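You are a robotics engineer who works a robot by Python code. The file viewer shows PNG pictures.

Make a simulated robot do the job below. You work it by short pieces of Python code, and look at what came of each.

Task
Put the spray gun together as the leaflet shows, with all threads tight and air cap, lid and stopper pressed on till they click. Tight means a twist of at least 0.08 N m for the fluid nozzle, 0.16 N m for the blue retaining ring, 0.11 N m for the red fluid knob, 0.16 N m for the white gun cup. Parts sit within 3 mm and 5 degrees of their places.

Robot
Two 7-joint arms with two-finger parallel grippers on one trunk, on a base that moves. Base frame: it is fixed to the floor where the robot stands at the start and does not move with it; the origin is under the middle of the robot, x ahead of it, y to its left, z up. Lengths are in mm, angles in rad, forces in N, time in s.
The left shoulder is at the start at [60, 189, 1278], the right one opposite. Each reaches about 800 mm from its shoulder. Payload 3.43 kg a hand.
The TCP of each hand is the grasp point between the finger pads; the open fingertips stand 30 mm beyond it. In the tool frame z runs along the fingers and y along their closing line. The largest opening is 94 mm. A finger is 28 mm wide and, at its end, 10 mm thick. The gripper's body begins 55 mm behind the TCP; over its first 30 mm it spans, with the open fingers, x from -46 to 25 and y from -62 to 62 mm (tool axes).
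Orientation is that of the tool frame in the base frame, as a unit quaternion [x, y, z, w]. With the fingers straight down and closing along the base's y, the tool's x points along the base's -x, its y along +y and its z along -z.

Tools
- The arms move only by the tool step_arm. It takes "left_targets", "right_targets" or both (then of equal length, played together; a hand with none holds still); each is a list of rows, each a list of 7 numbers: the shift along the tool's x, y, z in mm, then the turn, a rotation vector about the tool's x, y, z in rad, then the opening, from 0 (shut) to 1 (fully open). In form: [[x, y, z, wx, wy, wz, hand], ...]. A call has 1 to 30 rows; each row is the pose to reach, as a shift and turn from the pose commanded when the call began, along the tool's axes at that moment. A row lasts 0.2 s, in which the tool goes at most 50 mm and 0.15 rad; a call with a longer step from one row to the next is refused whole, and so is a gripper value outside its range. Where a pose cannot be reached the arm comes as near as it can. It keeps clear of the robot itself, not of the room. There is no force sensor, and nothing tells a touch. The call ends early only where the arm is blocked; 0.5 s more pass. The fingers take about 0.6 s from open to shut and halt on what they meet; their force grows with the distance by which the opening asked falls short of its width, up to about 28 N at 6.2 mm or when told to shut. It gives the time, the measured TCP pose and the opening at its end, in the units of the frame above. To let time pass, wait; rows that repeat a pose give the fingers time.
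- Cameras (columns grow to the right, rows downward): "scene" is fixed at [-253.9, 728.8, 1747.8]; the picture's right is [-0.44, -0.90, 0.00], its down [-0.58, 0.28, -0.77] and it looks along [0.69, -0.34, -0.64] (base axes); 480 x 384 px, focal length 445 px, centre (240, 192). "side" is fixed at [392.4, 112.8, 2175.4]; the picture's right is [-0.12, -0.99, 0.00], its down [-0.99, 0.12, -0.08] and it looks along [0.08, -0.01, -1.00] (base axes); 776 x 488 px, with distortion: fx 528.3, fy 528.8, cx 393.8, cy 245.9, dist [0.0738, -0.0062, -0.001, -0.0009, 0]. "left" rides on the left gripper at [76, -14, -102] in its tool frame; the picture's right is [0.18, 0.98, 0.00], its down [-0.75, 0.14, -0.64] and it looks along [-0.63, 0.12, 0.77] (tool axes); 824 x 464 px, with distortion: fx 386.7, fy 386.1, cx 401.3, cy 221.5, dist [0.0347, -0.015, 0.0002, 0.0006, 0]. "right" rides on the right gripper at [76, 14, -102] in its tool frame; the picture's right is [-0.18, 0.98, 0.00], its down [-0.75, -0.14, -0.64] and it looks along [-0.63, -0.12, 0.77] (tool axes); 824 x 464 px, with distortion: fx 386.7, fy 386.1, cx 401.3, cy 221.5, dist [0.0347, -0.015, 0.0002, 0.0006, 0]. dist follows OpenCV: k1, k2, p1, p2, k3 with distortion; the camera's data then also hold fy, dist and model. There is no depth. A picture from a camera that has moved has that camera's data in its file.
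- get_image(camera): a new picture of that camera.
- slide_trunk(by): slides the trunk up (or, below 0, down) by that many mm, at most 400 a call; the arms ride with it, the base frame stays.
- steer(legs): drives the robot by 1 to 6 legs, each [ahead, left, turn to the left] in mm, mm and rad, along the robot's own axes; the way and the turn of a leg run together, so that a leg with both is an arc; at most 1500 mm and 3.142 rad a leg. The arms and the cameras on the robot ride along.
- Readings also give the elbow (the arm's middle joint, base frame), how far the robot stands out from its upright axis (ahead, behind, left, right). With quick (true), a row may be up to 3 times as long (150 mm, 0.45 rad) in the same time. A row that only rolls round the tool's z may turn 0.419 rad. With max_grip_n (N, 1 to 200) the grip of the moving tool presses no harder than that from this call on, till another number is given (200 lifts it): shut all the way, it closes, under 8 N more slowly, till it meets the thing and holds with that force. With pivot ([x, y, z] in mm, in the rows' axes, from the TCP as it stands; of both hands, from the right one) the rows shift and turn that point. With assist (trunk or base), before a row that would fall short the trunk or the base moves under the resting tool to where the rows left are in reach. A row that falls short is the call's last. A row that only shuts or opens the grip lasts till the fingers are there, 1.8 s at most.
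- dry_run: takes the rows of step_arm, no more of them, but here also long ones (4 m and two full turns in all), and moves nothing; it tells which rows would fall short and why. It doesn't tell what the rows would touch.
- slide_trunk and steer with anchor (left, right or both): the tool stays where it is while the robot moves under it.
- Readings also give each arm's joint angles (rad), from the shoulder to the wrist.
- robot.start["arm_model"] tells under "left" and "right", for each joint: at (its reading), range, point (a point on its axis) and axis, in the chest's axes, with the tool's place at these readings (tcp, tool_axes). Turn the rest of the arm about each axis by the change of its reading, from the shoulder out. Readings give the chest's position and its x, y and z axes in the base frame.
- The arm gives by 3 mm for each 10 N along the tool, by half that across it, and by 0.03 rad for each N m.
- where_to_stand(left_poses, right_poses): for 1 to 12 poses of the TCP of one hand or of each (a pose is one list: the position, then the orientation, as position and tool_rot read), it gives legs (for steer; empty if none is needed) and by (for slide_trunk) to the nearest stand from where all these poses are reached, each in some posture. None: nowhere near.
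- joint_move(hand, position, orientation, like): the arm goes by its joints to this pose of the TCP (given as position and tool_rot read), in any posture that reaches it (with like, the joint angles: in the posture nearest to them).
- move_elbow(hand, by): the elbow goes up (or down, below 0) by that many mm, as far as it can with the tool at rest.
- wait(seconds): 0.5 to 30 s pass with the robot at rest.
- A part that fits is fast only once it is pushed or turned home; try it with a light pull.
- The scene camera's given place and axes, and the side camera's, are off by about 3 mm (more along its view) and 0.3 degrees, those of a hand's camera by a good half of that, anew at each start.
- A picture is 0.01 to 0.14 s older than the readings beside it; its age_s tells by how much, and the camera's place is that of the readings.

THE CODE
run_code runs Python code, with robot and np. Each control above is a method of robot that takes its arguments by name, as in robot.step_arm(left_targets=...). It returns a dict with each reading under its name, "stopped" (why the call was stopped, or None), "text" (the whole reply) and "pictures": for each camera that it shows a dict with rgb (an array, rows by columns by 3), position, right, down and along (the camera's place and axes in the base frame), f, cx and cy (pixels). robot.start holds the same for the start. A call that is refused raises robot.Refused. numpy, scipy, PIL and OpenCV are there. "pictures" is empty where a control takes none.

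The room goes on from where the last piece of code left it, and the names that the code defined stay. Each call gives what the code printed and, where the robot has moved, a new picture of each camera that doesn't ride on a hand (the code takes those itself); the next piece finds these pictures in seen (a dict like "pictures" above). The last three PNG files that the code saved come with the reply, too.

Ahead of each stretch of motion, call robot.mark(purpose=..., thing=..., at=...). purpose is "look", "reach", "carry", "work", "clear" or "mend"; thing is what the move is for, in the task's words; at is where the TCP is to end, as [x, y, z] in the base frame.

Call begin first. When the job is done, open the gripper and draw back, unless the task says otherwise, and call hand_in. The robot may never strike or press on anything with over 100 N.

Request:
begin()

```text
The code runs in /workdir/runs/start0.
time: 0.0
left_position: [324.7, 128.4, 1208.5]
left_tool_rot: [0.0, 1.0, 0.001, 0.0]
left_grip_width: 94.0
left_joint angles: [-0.222, 0.052, 0.072, 2.272, 0.0, 0.744, 0.222]
left_elbow: [119.7, 174.9, 1590.2]
right_position: [323.5, -431.6, 1156.1]
right_tool_rot: [0.0, 1.0, -0.001, 0.0]
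right_grip_width: 94.0
right_joint angles: [0.744, 0.298, 0.237, 1.913, 0.002, 0.691, -0.745]
right_elbow: [175.8, -295.5, 1547.5]
trunk travel left (down, up): [-850.0, 140.0]
robot x, y, heading: [0.8, 2.6, 0.004]
stands out: [379.0, 230.0, 266.0, 494.0]
chest position: [1.8, 0.2, 1277.0]
chest axes: [[1.0, 0.0, -0.0009], [0.0, 1.0, 0.0008], [0.0009, -0.0008, 1.0]]
at 0 s; pictures: scene, side
```

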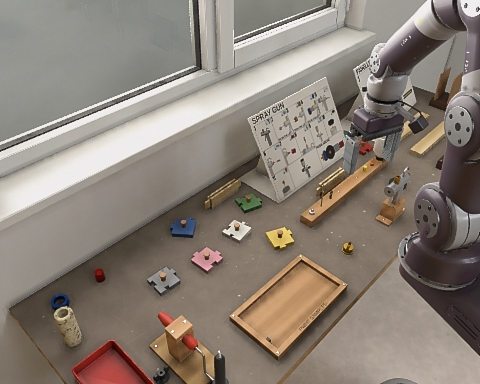

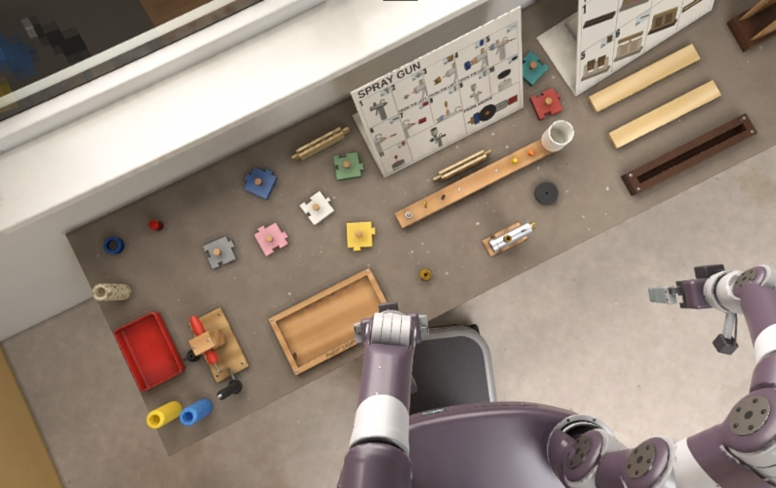

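```python
import numpy as np, cv2
from PIL import Image
print(robot.start.keys())
for k,v in robot.start.items():
    if k not in('pictures',): print(k, v)
P=robot.start['pictures']
for k,v in P.items():
    print(k,{a:b for a,b in v.items() if a!='rgb'}, v['rgb'].shape)
def save(a,name,box=None,s=1):
    if box is not None: a=a[box[1]:box[3],box[0]:box[2]]
    if s!=1: a=cv2.resize(a,None,fx=s,fy=s,interpolation=cv2.INTER_CUBIC)
    Image.fromarray(a).save(name)
save(P['side']['rgb'],'a.png',(340,0,640,300),4)
L=robot.get_image(camera='left'); R=robot.get_image(camera='right')
print(L.keys())
save(L['pictures']['left']['rgb'],'l.png',s=1.5)
save(R['pictures']['right']['rgb'],'r.png',s=1.5)
```

```text
dict_keys(['stopped', 'text', 'time', 'left_position', 'left_tool_rot', 'left_grip_width', 'left_joint angles', 'left_elbow', 'right_position', 'right_tool_rot', 'right_grip_width', 'right_joint angles', 'right_elbow', 'trunk travel left (down, up)', 'robot x, y, heading', 'stands out', 'chest position', 'chest axes', 'pictures', 'arm_model'])
stopped None
text time: 0.0
left_position: [324.7, 128.4, 1208.5]
left_tool_rot: [0.0, 1.0, 0.001, 0.0]
left_grip_width: 94.0
left_joint angles: [-0.222, 0.052, 0.072, 2.272, 0.0, 0.744, 0.222]
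left_elbow: [119.7, 174.9, 1590.2]
right_position: [323.5, -431.6, 1156.1]
right_tool_rot: [0.0, 1.0, -0.001, 0.0]
right_grip_width: 94.0
right_joint angles: [0.744, 0.298, 0.237, 1.913, 0.002, 0.691, -0.745]
right_elbow: [175.8, -295.5, 1547.5]
trunk travel left (down, up): [-850.0, 140.0]
robot x, y, heading: [0.8, 2.6, 0.004]
stands out: [379.0, 230.0, 266.0, 494.0]
chest position: [1.8, 0.2, 1277.0]
chest axes: [[1.0, 0.0, -0.0009], [0.0, 1.0, 0.0008], [0.0009, -0.0008, 1.0]]
time 0.0
left_position [324.7, 128.4, 1208.5]
left_tool_rot [0.0, 1.0, 0.001, 0.0]
left_grip_width 94.0
left_joint angles [-0.222, 0.052, 0.072, 2.272, 0.0, 0.744, 0.222]
left_elbow [119.7, 174.9, 1590.2]
right_position [323.5, -431.6, 1156.1]
right_tool_rot [0.0, 1.0, -0.001, 0.0]
right_grip_width 94.0
right_joint angles [0.744, 0.298, 0.237, 1.913, 0.002, 0.691, -0.745]
right_elbow [175.8, -295.5, 1547.5]
trunk travel left (down, up) [-850.0, 140.0]
robot x, y, heading [0.8, 2.6, 0.004]
stands out [379.0, 230.0, 266.0, 494.0]
chest position [1.8, 0.2, 1277.0]
chest axes [[1.0, 0.0, -0.0009], [0.0, 1.0, 0.0008], [0.0009, -0.0008, 1.0]]
arm_model {'left': {'at': [-0.22148, 0.05271, 0.07226, 2.27294, 0.0, 0.74368, 0.22148], 'range': [[-2.25147, 2.25147], [-0.31416, 2.70526], [-0.45379, 1.65806], [0.03491, 2.56563], [-2.86234, 2.86234], [-2.00713, 0.95993], [-3.00197, 3.00197]], 'point': [[59.0, 189.8, -99.7], [58.9, 189.9, 0.3], [66.9, 188.1, 158.8], [119.6, 176.4, 312.1], [201.7, 157.8, 272.0], [323.3, 130.4, 136.7], [323.4, 130.3, 66.7]], 'axis': [[-0.0009, 0.0008, 1.0], [0.2197, 0.9756, -0.0006], [0.2197, 0.9756, -0.0006], [0.2197, 0.9756, -0.0006], [-0.6611, 0.1493, 0.7353], [0.2197, 0.9756, -0.0006], [-0.0009, 0.0008, 1.0]], 'slides': [False, False, False, False, False, False, False], 'tcp':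 [323.5, 130.2, -68.3], 'tool_axes': [[-1.0, 0.0, -0.0009], [0.0, 1.0, -0.0008], [0.0009, -0.0008, -1.0]]}, 'right': {'at': [0.74368, 0.29758, 0.23649, 1.9134, 0.00105, 0.6908, -0.74473], 'range': [[-2.25147, 2.25147], [-0.31416, 2.70526], [-0.45379, 1.65806], [0.03491, 2.56563], [-2.86234, 2.86234], [-2.00713, 0.95993], [-3.00197, 3.00197]], 'point': [[59.0, -187.9, -99.4], [58.9, -187.8, 0.6], [93.0, -219.2, 152.4], [174.4, -294.1, 271.6], [234.8, -349.6, 227.3], [321.5, -429.4, 86.1], [321.7, -429.6, 16.1]], 'axis': [[0.0009, -0.0008, -1.0], [0.6771, 0.7359, 0.0], [0.6771, 0.7359, 0.0], [0.6771, 0.7359, 0.0], [0.4714, -0.4337, -0.7679], [0.6776, 0.7354, 0.0006], [0.0037, -0.0026, -1.0]], 'slides': [False, False, False, False, False, False, False], 'tcp': [322.2, -429.9, -118.9], 'tool_axes': [[-1.0, -0.0003, -0.0037], [-0.0003, 1.0, -0.0026], [0.0037, -0.0026, -1.0]]}}
scene {'position': array([-253.9,  728.8, 1747.8]), 'right': array([-0.4364, -0.8998,  0.    ]), 'down': array([-0.5759,  0.2793, -0.7683]), 'along': array([ 0.6913, -0.3353, -0.64  ]), 'f': 445.3, 'cx': 240.0, 'cy': 192.0, 'age_s': 0.059} (384, 480, 3)
right {'position': array([ 248.9, -418.1, 1259.8]), 'right': array([0.1845, 0.9829, 0.0011]), 'down': array([ 0.7522, -0.1419,  0.6435]), 'along': array([ 0.6327, -0.1179, -0.7654]), 'f': 386.7, 'cx': 401.3, 'cy': 221.5, 'fy': 386.1, 'dist': array([ 0.0347, -0.015 ,  0.0002,  0.0006,  0.    ]), 'model': 'radial', 'age_s': 0.021} (464, 824, 3)
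left {'position': array([ 249.8,  114.2, 1311.7]), 'right': array([-0.184 ,  0.9829,  0.0019]), 'down': array([0.7547, 0.14  , 0.641 ]), 'along': array([ 0.6297,  0.1194, -0.7676]), 'f': 386.7, 'cx': 401.3, 'cy': 221.5, 'fy': 386.1, 'dist': array([ 0.0347, -0.015 ,  0.0002,  0.0006,  0.    ]), 'model': 'radial', 'age_s': 0.015} (464, 824, 3)
side {'position': array([ 392.4,  112.8, 2175.4]), 'right': array([-0.1177, -0.993 ,  0.    ]), 'down': array([-0.9898,  0.1173, -0.0807]), 'along': array([ 0.0801, -0.0095, -0.9967]), 'f': 528.3, 'cx': 393.8, 'cy': 245.9, 'fy': 528.8, 'dist': array([ 0.0738, -0.0062, -0.001 , -0.0009,  0.    ]), 'model': 'radial', 'age_s': 0.094} (488, 776, 3)
dict_keys(['stopped', 'text', 'taken', 'pictures'])
at 0 s; pictures: a.png, l.png, r.png
```

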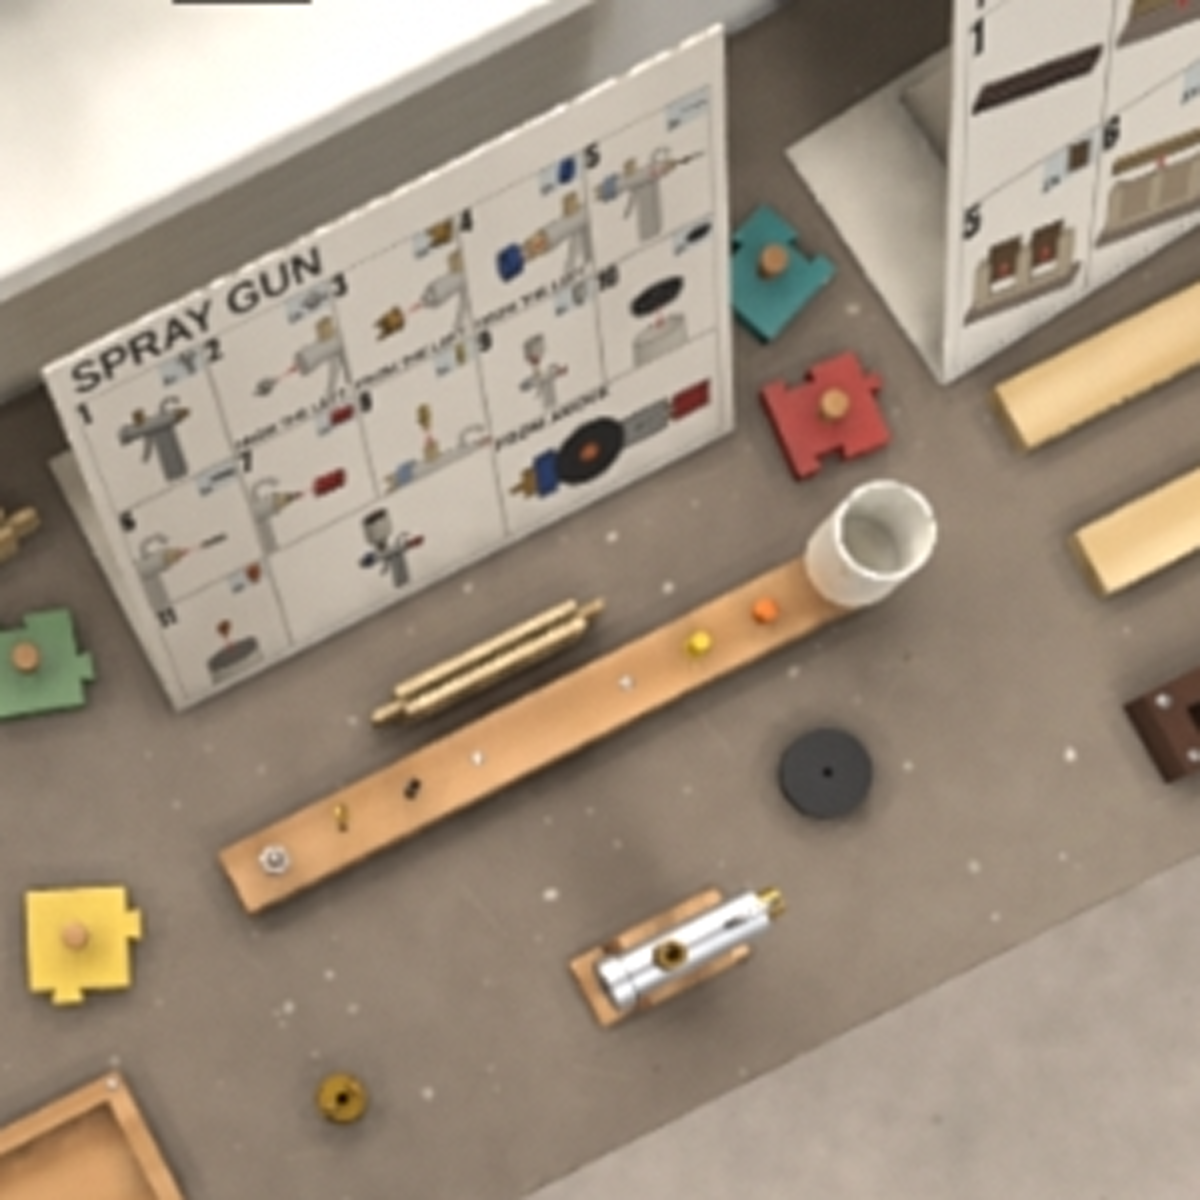

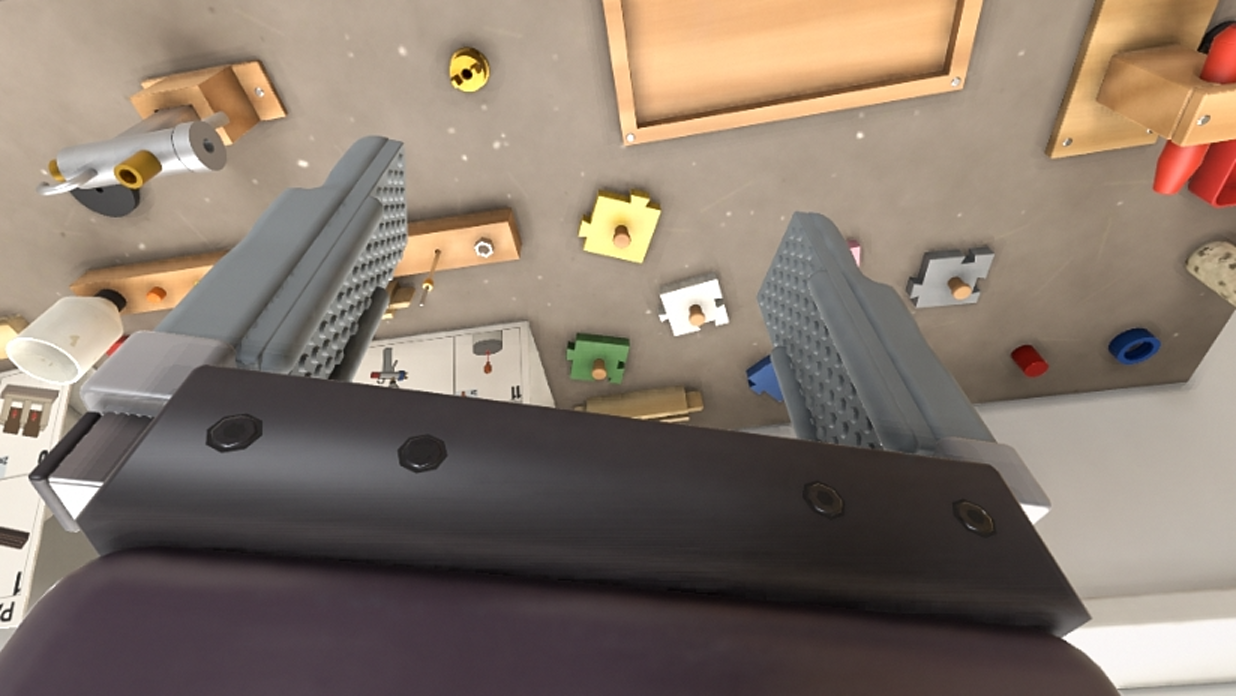

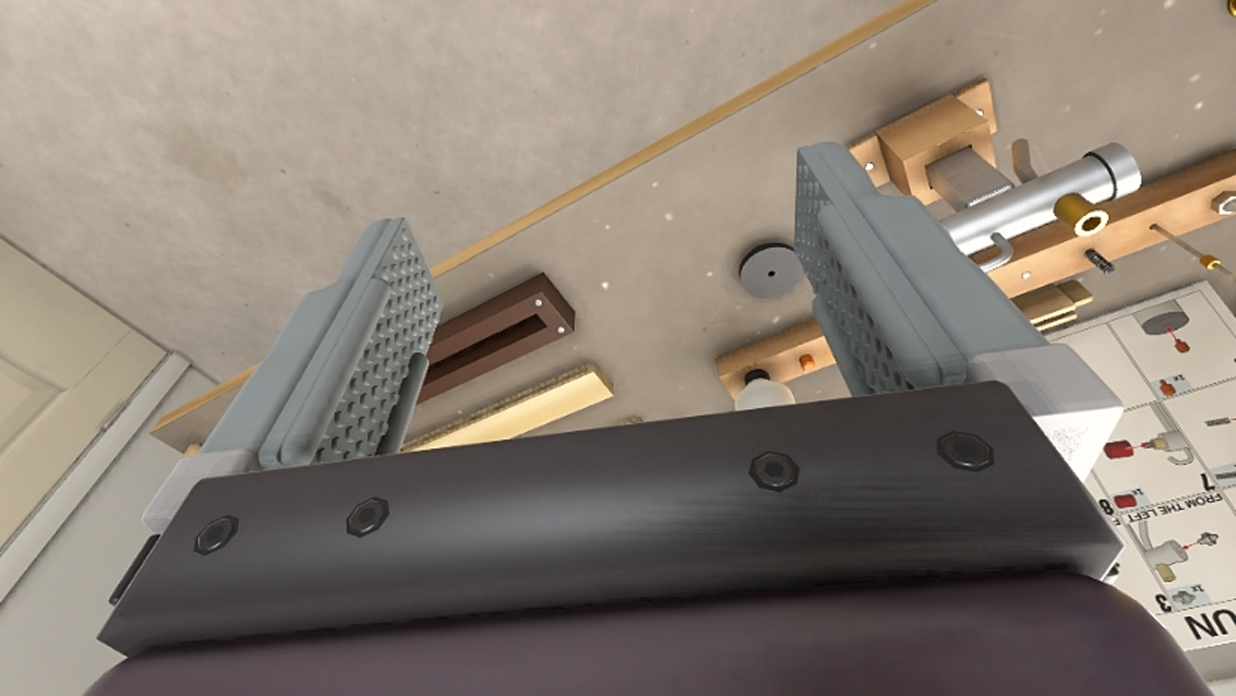

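```python
from scipy.spatial.transform import Rotation as Rot
def camK(c):
    K=np.array([[c['f'],0,c['cx']],[0,c.get('fy',c['f']),c['cy']],[0,0,1.]])
    d=np.array(c.get('dist',np.zeros(5)),float)
    Rm=np.array([c['right'],c['down'],c['along']],float)
    u,s,vt=np.linalg.svd(Rm); Rm=u@vt
    return K,d,Rm,np.array(c['position'],float)
def ray(c,uv):
    K,d,Rm,p=camK(c)
    n=cv2.undistortPoints(np.array([[uv]],float),K,d)[0,0]
    v=Rm.T@np.array([n[0],n[1],1.]); return p,v/np.linalg.norm(v)
def proj(c,X):
    K,d,Rm,p=camK(c)
    X=np.atleast_2d(np.array(X,float))
    Y=(X-p)@Rm.T
    uv,_=cv2.projectPoints(Y,np.zeros(3),np.zeros(3),K,d)
    return uv[:,0]
def onz(c,uv,z):
    p,v=ray(c,uv); return p+v*(z-p[2])/v[2]
def tri(*obs):
    A=np.zeros((3,3));b=np.zeros(3);rs=[]
    for c,uv in obs:
        p,v=ray(c,uv);M=np.eye(3)-np.outer(v,v);A+=M;b+=M@p;rs.append((p,M))
    X=np.linalg.solve(A,b)
    return X,[round(float(np.linalg.norm(M@(X-p))),1) for p,M in rs]
np.set_printoptions(precision=2,suppress=True,linewidth=160)
def crop(c,name,box,s,step=None,pts=None):
    a=c['rgb'] if isinstance(c,dict) else c
    x0,y0,x1,y1=[int(v) for v in box]
    x0=max(x0,0);y0=max(y0,0);x1=min(x1,a.shape[1]);y1=min(y1,a.shape[0])
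    im=cv2.resize(a[y0:y1,x0:x1],None,fx=s,fy=s,interpolation=cv2.INTER_CUBIC).copy()
    step=step or (10 if s>=6 else 20 if s>=3 else 50)
    for x in range((x0+step-1)//step*step,x1,step):
        X=int((x-x0+.5)*s); cv2.line(im,(X,0),(X,8),(0,255,255),1); cv2.putText(im,str(x),(X-12,20),0,.4,(0,255,255),1)
    for y in range((y0+step-1)//step*step,y1,step):
        Y=int((y-y0+.5)*s); cv2.line(im,(0,Y),(8,Y),(0,255,255),1); cv2.putText(im,str(y),(10,Y+4),0,.4,(0,255,255),1)
    if pts is not None:
        for u,v in pts:
            cv2.circle(im,(int((u-x0+.5)*s),int((v-y0+.5)*s)),1,(255,0,255),-1)
    if name: Image.fromarray(im).save(name)
    return im
S0=P['side'];C0=P['scene'];L0=L['pictures']['left'];R0=R['pictures']['right']
crop(C0,'a.png',(230,60,430,270),5.5)
crop(L0,'b.png',(0,0,370,280),3.5)
crop(R0,'c.png',(460,0,824,464),2.8)
```

```text
at 0 s; pictures: a.png, b.png, c.png
```

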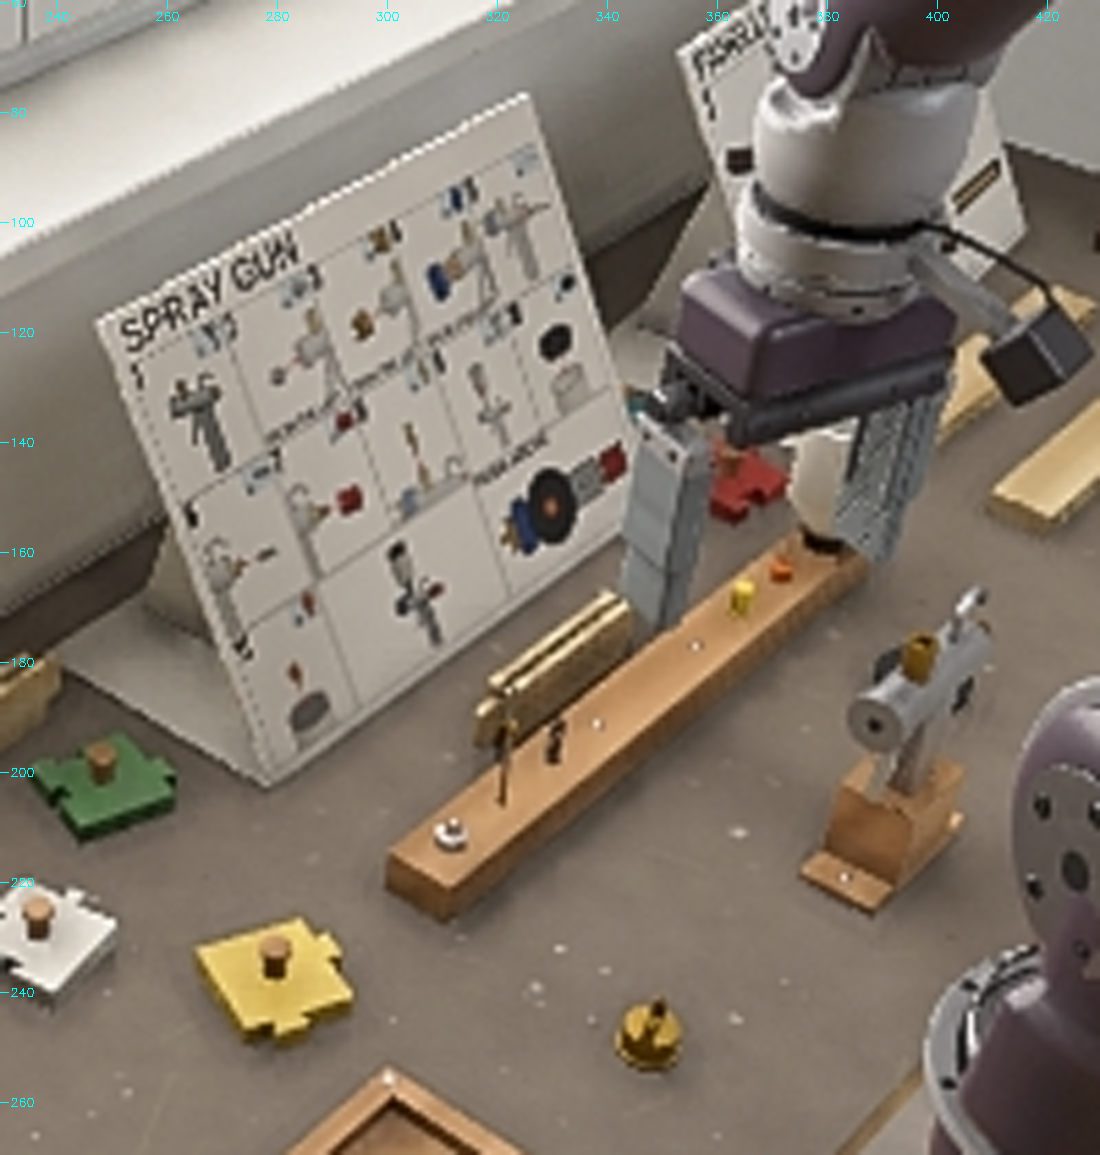

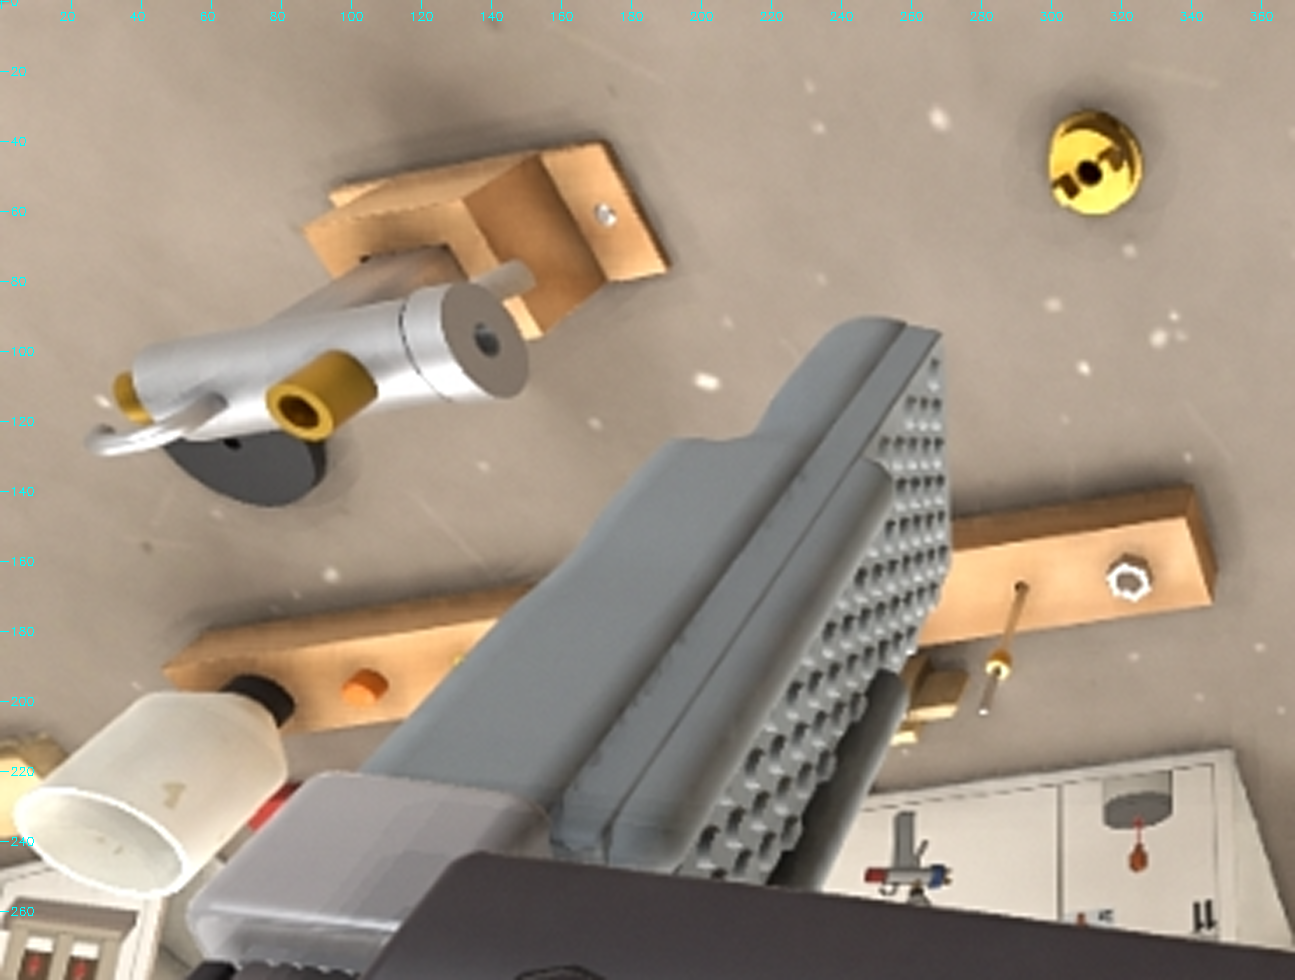

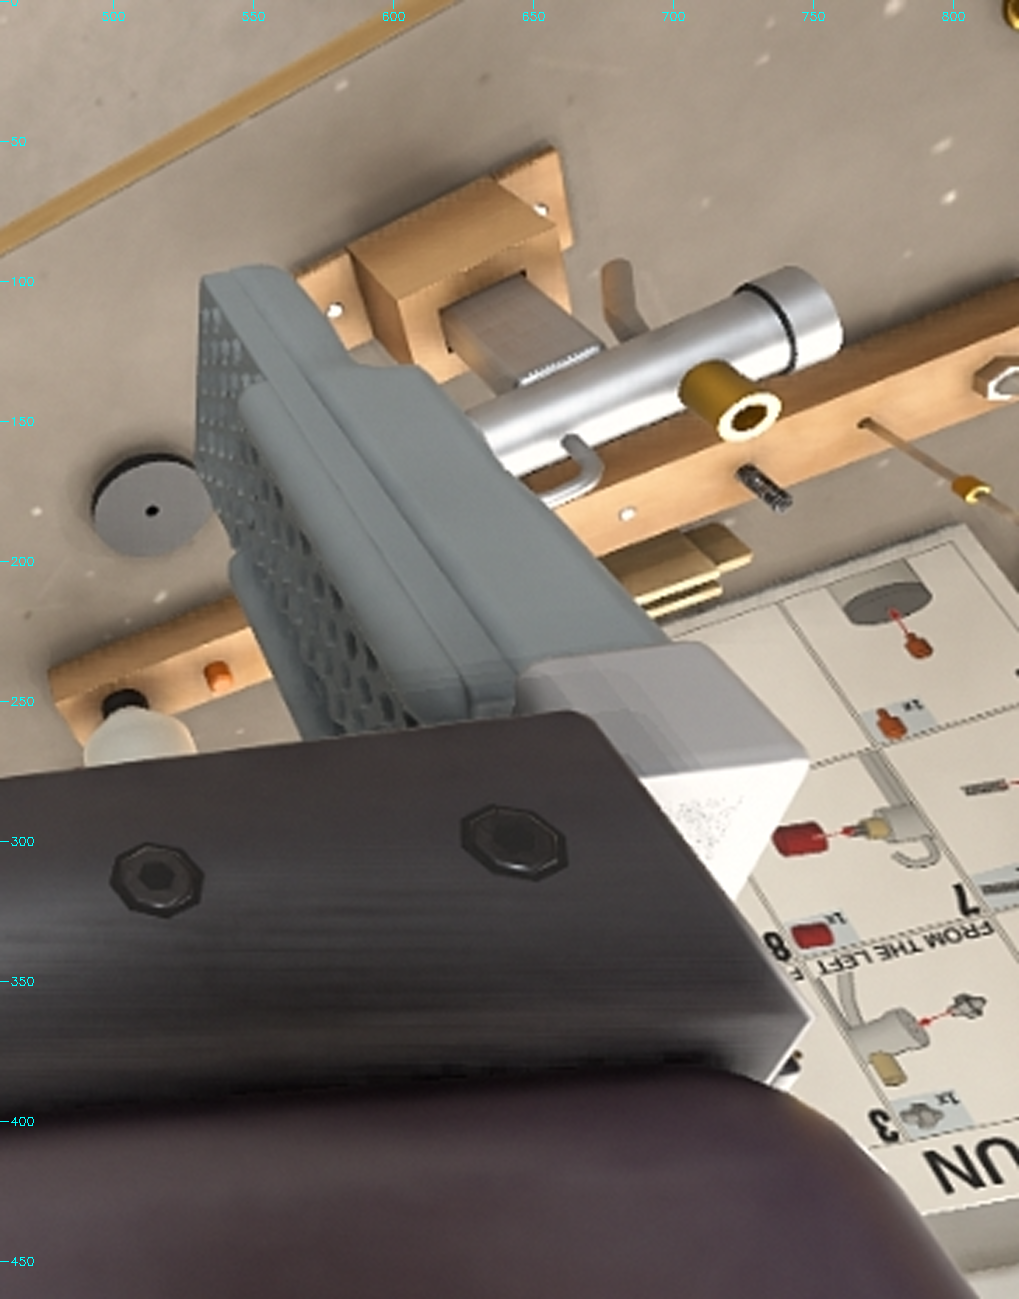

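```python
def mont(items,name,half=20,s=8,cols=4):
    ims=[]
    for it in items:
        c,(u,v)=it[0],it[1]
        u=int(round(u));v=int(round(v))
        im=crop(c,None,(u-half,v-half,u+half,v+half),s,step=10,pts=it[2] if len(it)>2 else None)
        z=np.zeros((2*half*s+2,2*half*s+2,3),np.uint8); z[:im.shape[0],:im.shape[1]]=im; ims.append(z)
    while len(ims)%cols: ims.append(np.zeros_like(ims[0]))
    Image.fromarray(np.vstack([np.hstack(ims[i:i+cols]) for i in range(0,len(ims),cols)])).save(name)
mont([(S0,(408,214)),(S0,(425,274)),(S0,(500,240)),(S0,(525,228)),(S0,(546,193)),(S0,(558,135)),(S0,(114,245)),(S0,(155,225)),(S0,(434,200)),(S0,(523,156)),(S0,(463,190)),(S0,(493,170))],'a.png')
mont([(L0,(322,166)),(L0,(312,46)),(L0,(138,97)),(L0,(85,117)),(L0,(172,61)),(L0,(287,185)),(L0,(757,231)),(L0,(686,240)),(L0,(104,196)),(L0,(40,115)),(L0,(72,200)),(L0,(66,128))],'b.png')
mont([(R0,(514,182)),(R0,(727,147)),(R0,(653,74)),(R0,(579,110)),(R0,(683,183)),(R0,(769,151)),(R0,(804,175)),(R0,(537,241)),(R0,(733,173)),(R0,(745,113)),(R0,(504,252)),(R0,(804,135))],'c.png')
```

```text
at 0 s; pictures: a.png, b.png, c.png
```

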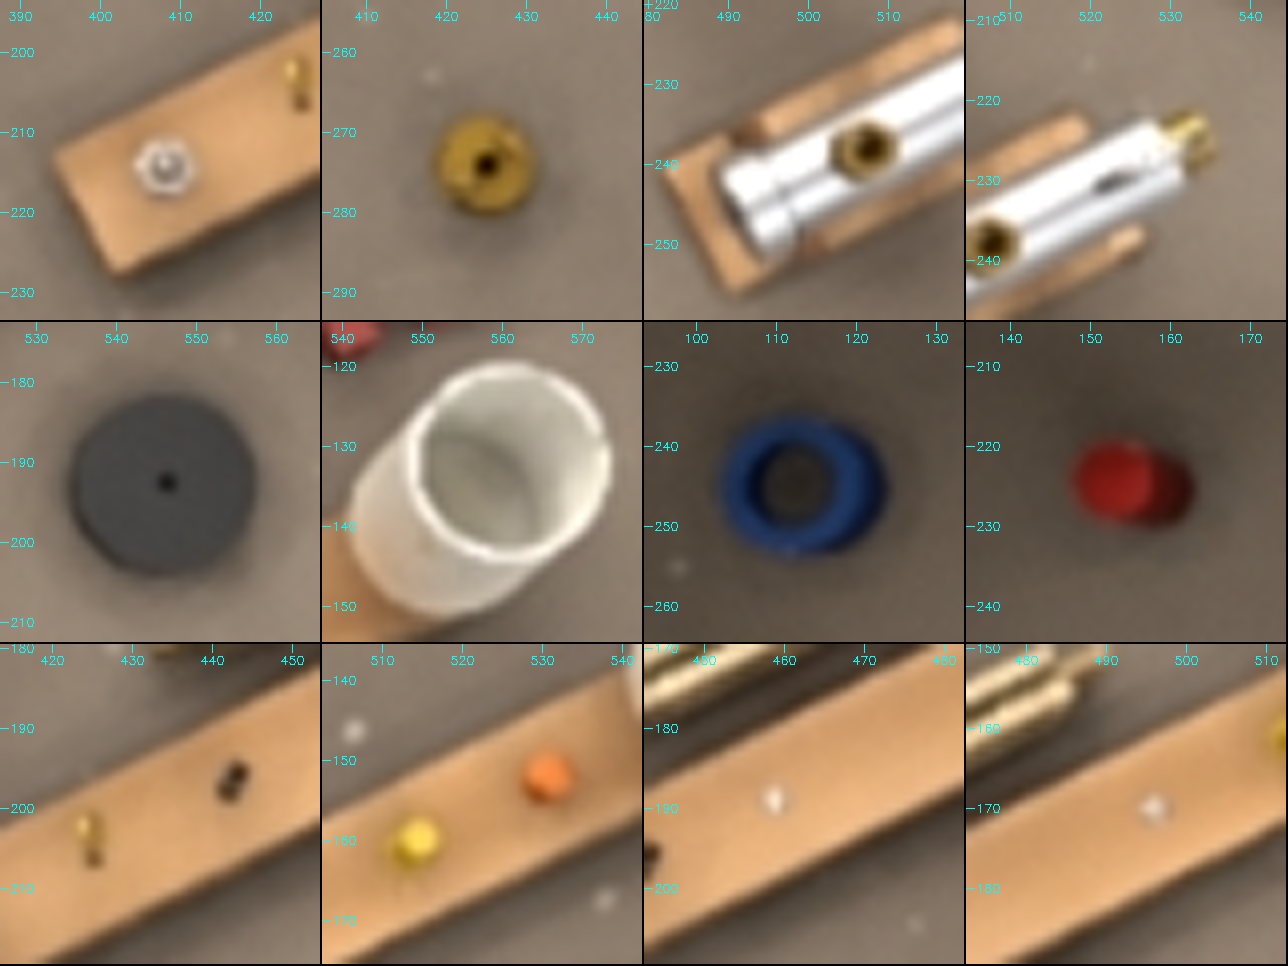

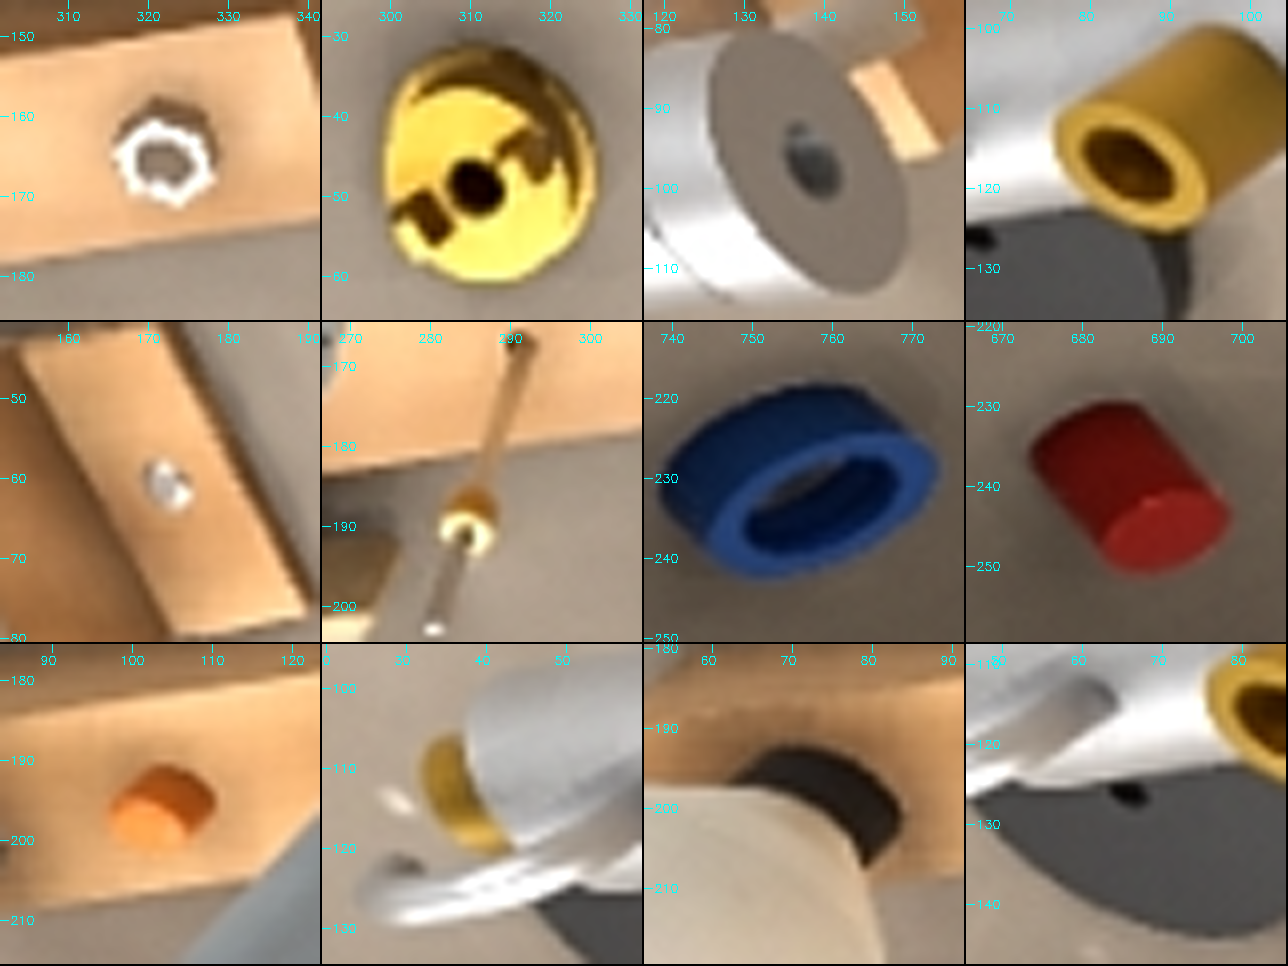

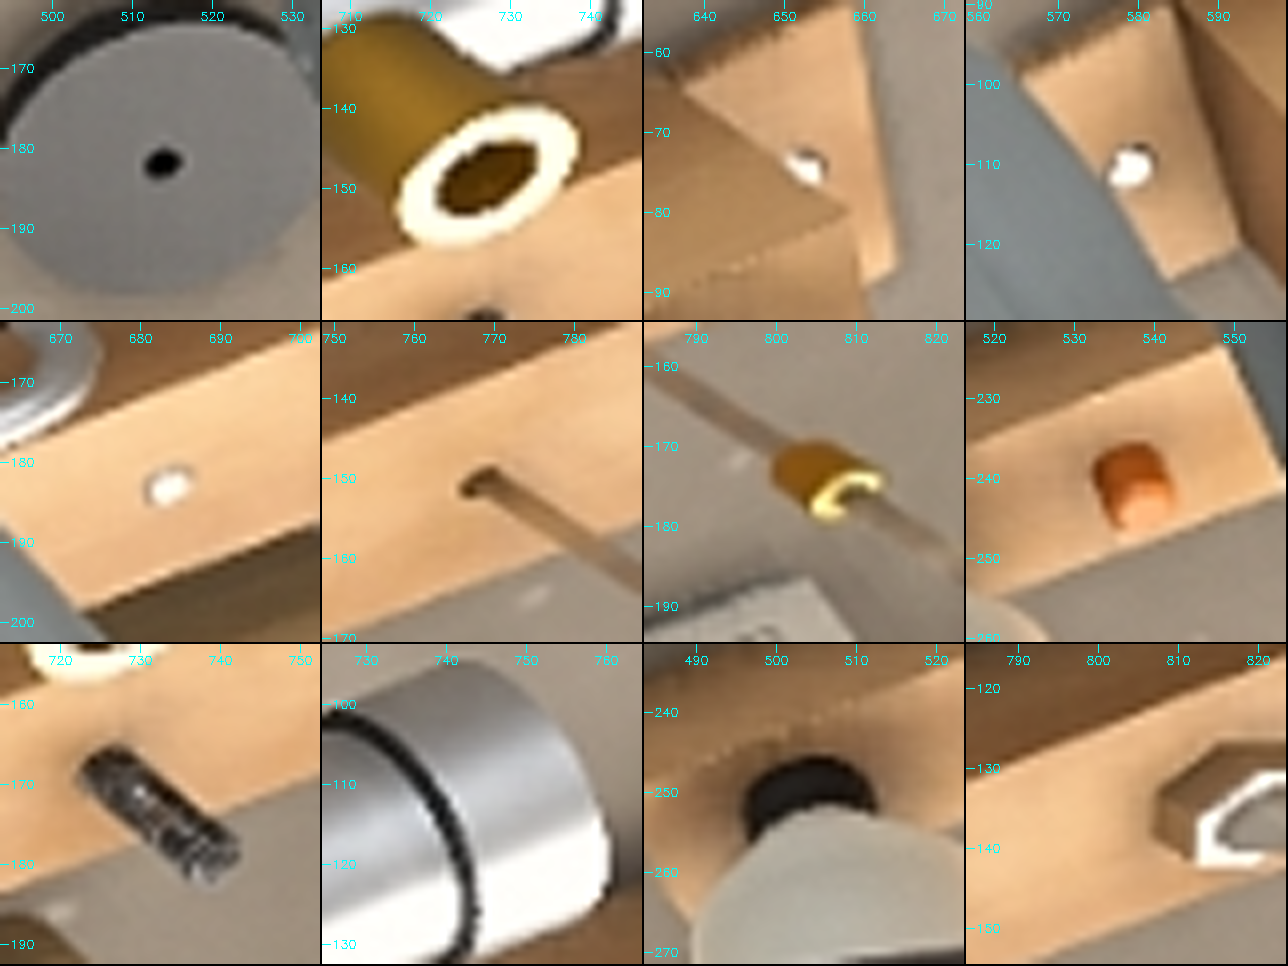

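```python
F={
'inlet top':[(S0,(507.7,238)),(L0,(85.1,117)),(R0,(727,148.6))],
'lid hole':[(S0,(546.3,192.5)),(L0,(65.8,126.2)),(R0,(513.7,181.8))],
'stand screw':[(L0,(172.3,60.8)),(R0,(652.7,74.3))],
'needle hole':[(S0,(425.2,206.3)),(L0,(291.3,167.3)),(R0,(768,150.7))],
'needle collar top':[(L0,(284.5,191)),(R0,(808.8,176.2))],
'stopper top':[(S0,(531,152)),(L0,(101.8,198.2)),(R0,(538.8,243.8))],
'rack screw':[(S0,(458.8,189)),(R0,(683.5,183))],
'aircap hole':[(S0,(425,274)),(L0,(310.8,48.8))],
'nozzle':[(S0,(408.2,214.2)),(L0,(321.8,166))],
'ring top':[(S0,(112,245)),(L0,(758.6,233.3))],
'knob top':[(S0,(152.8,224.3)),(L0,(690,245.3))],
'front face':[(S0,(491.5,246)),(L0,(138.2,96.8)),(C0,(388.6,191.5))],
'cup top':[(S0,(560.8,132)),(L0,(29,240))],
'spring top':[(S0,(443.2,195.5)),(R0,(739.5,179.8))],
'filter top':[(S0,(514.8,159.6)),(C0,(364.5,166))],
'needle top':[(S0,(424.3,200.5)),(L0,(280.3,202.8)),(C0,(321.8,190.5))],
'paint spot':[(S0,(477.3,223)),(L0,(201.7,108.5)),(C0,(364,211))],
}
T={}
for k,v in F.items():
    T[k]=tri(*v)[0]; print(k,*tri(*v))
for uv in [(67,234),(170,455),(470,299.5),(640,211)]: print(uv,onz(S0,uv,T['paint spot'][2]))
```

```text
inlet top [ 477.02 -163.49  945.68] [1.8, 2.3, 1.4]
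lid hole [ 595.78 -316.01  785.24] [2.0, 2.1, 1.5]
stand screw [ 470.47 -149.8   781.12] [1.0, 1.0]
needle hole [595.1    6.96 802.07] [1.8, 2.5, 1.5]
needle collar top [594.02  11.21 864.21] [1.8, 1.8]
stopper top [ 702.27 -283.23  812.22] [1.6, 2.7, 1.9]
rack screw [630.4  -86.66 803.83] [0.8, 0.8]
aircap hole [421.3   26.66 776.18] [0.4, 0.4]
nozzle [581.07  52.97 802.17] [0.5, 0.5]
ring top [589.93 821.16 790.31] [1.4, 1.4]
knob top [630.33 710.96 800.49] [1.2, 1.2]
front face [ 471.93 -132.    892.62] [5.7, 5.6, 10.8]
cup top [ 724.44 -339.58  893.91] [0.8, 0.8]
spring top [612.94 -40.35 834.62] [1.0, 1.0]
filter top [ 697.12 -235.78  803.02] [9.3, 9.3]
needle top [611.31  11.58 853.01] [7.6, 11.8, 10.5]
paint spot [ 546.99 -129.32  752.15] [6.1, 5.0, 10.5]
(67, 234) [638.87 950.65 752.15]
(170, 455) [ 40.62 731.44 752.15]
(470, 299.5) [339.99 -86.37 752.15]
(640, 211) [ 521.89 -566.57  752.15]
at 0 s; pictures: none, as the robot has not moved
```

```python
from scipy.optimize import least_squares
AM=robot.start['arm_model']
def fk(hand,q,full=False):
    m=AM[hand]; Rm=np.eye(3); t=np.zeros(3); pts=[]
    for i in range(7):
        a=np.array(m['axis'][i]);a=a/np.linalg.norm(a);p=np.array(m['point'][i])
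        pts.append(Rm@p+t)
        Ri=Rot.from_rotvec(a*(q[i]-m['at'][i])).as_matrix()
        t=Rm@(p-Ri@p)+t; Rm=Rm@Ri
    X=Rm@np.array(m['tcp'])+t; A=Rm@np.array(m['tool_axes']).T
    return (X,A,np.array(pts)) if full else (X,A)
print(fk('left',robot.start['left_joint angles']))
crop(S0,'a.png',(0,100,400,488),3)
crop(C0,'b.png',(0,0,480,384),2.6)
# rectified leaflet from side
src=np.float32([[350.5,92],[520.5,6.5],[523.5,107],[384,177.5]])
H=cv2.getPerspectiveTransform(src,np.float32([[0,0],[1300,0],[1300,920],[0,920]]))
acc=np.mean([robot.get_image(camera='side')['pictures']['side']['rgb'].astype(float) for i in range(4)],0).astype(np.uint8)
Image.fromarray(cv2.warpPerspective(acc,H,(1300,920),flags=cv2.INTER_CUBIC)).save('c.png')
for a,b in [((350.5,92),(247,118)),((520.5,6.5),(325.5,76.5)),((384,177.5),(278,202.5)),((67,234),(9,309))]:
    print(tri((S0,a),(C0,b)))
```

```text
(array([323.86, 129.97, -67.84]), array([[-1.,  0.,  0.],
       [-0.,  1., -0.],
       [-0., -0., -1.]]))
(array([ 842.6 ,  163.59, 1022.6 ]), [8.2, 8.2])
(array([ 990.45, -236.49, 1019.13]), [8.7, 8.7])
(array([701.08, 111.93, 758.42]), [10.5, 10.5])
(array([643.5 , 961.65, 752.44]), [10.4, 10.4])
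at 0 s; pictures: a.png, b.png, c.png
```

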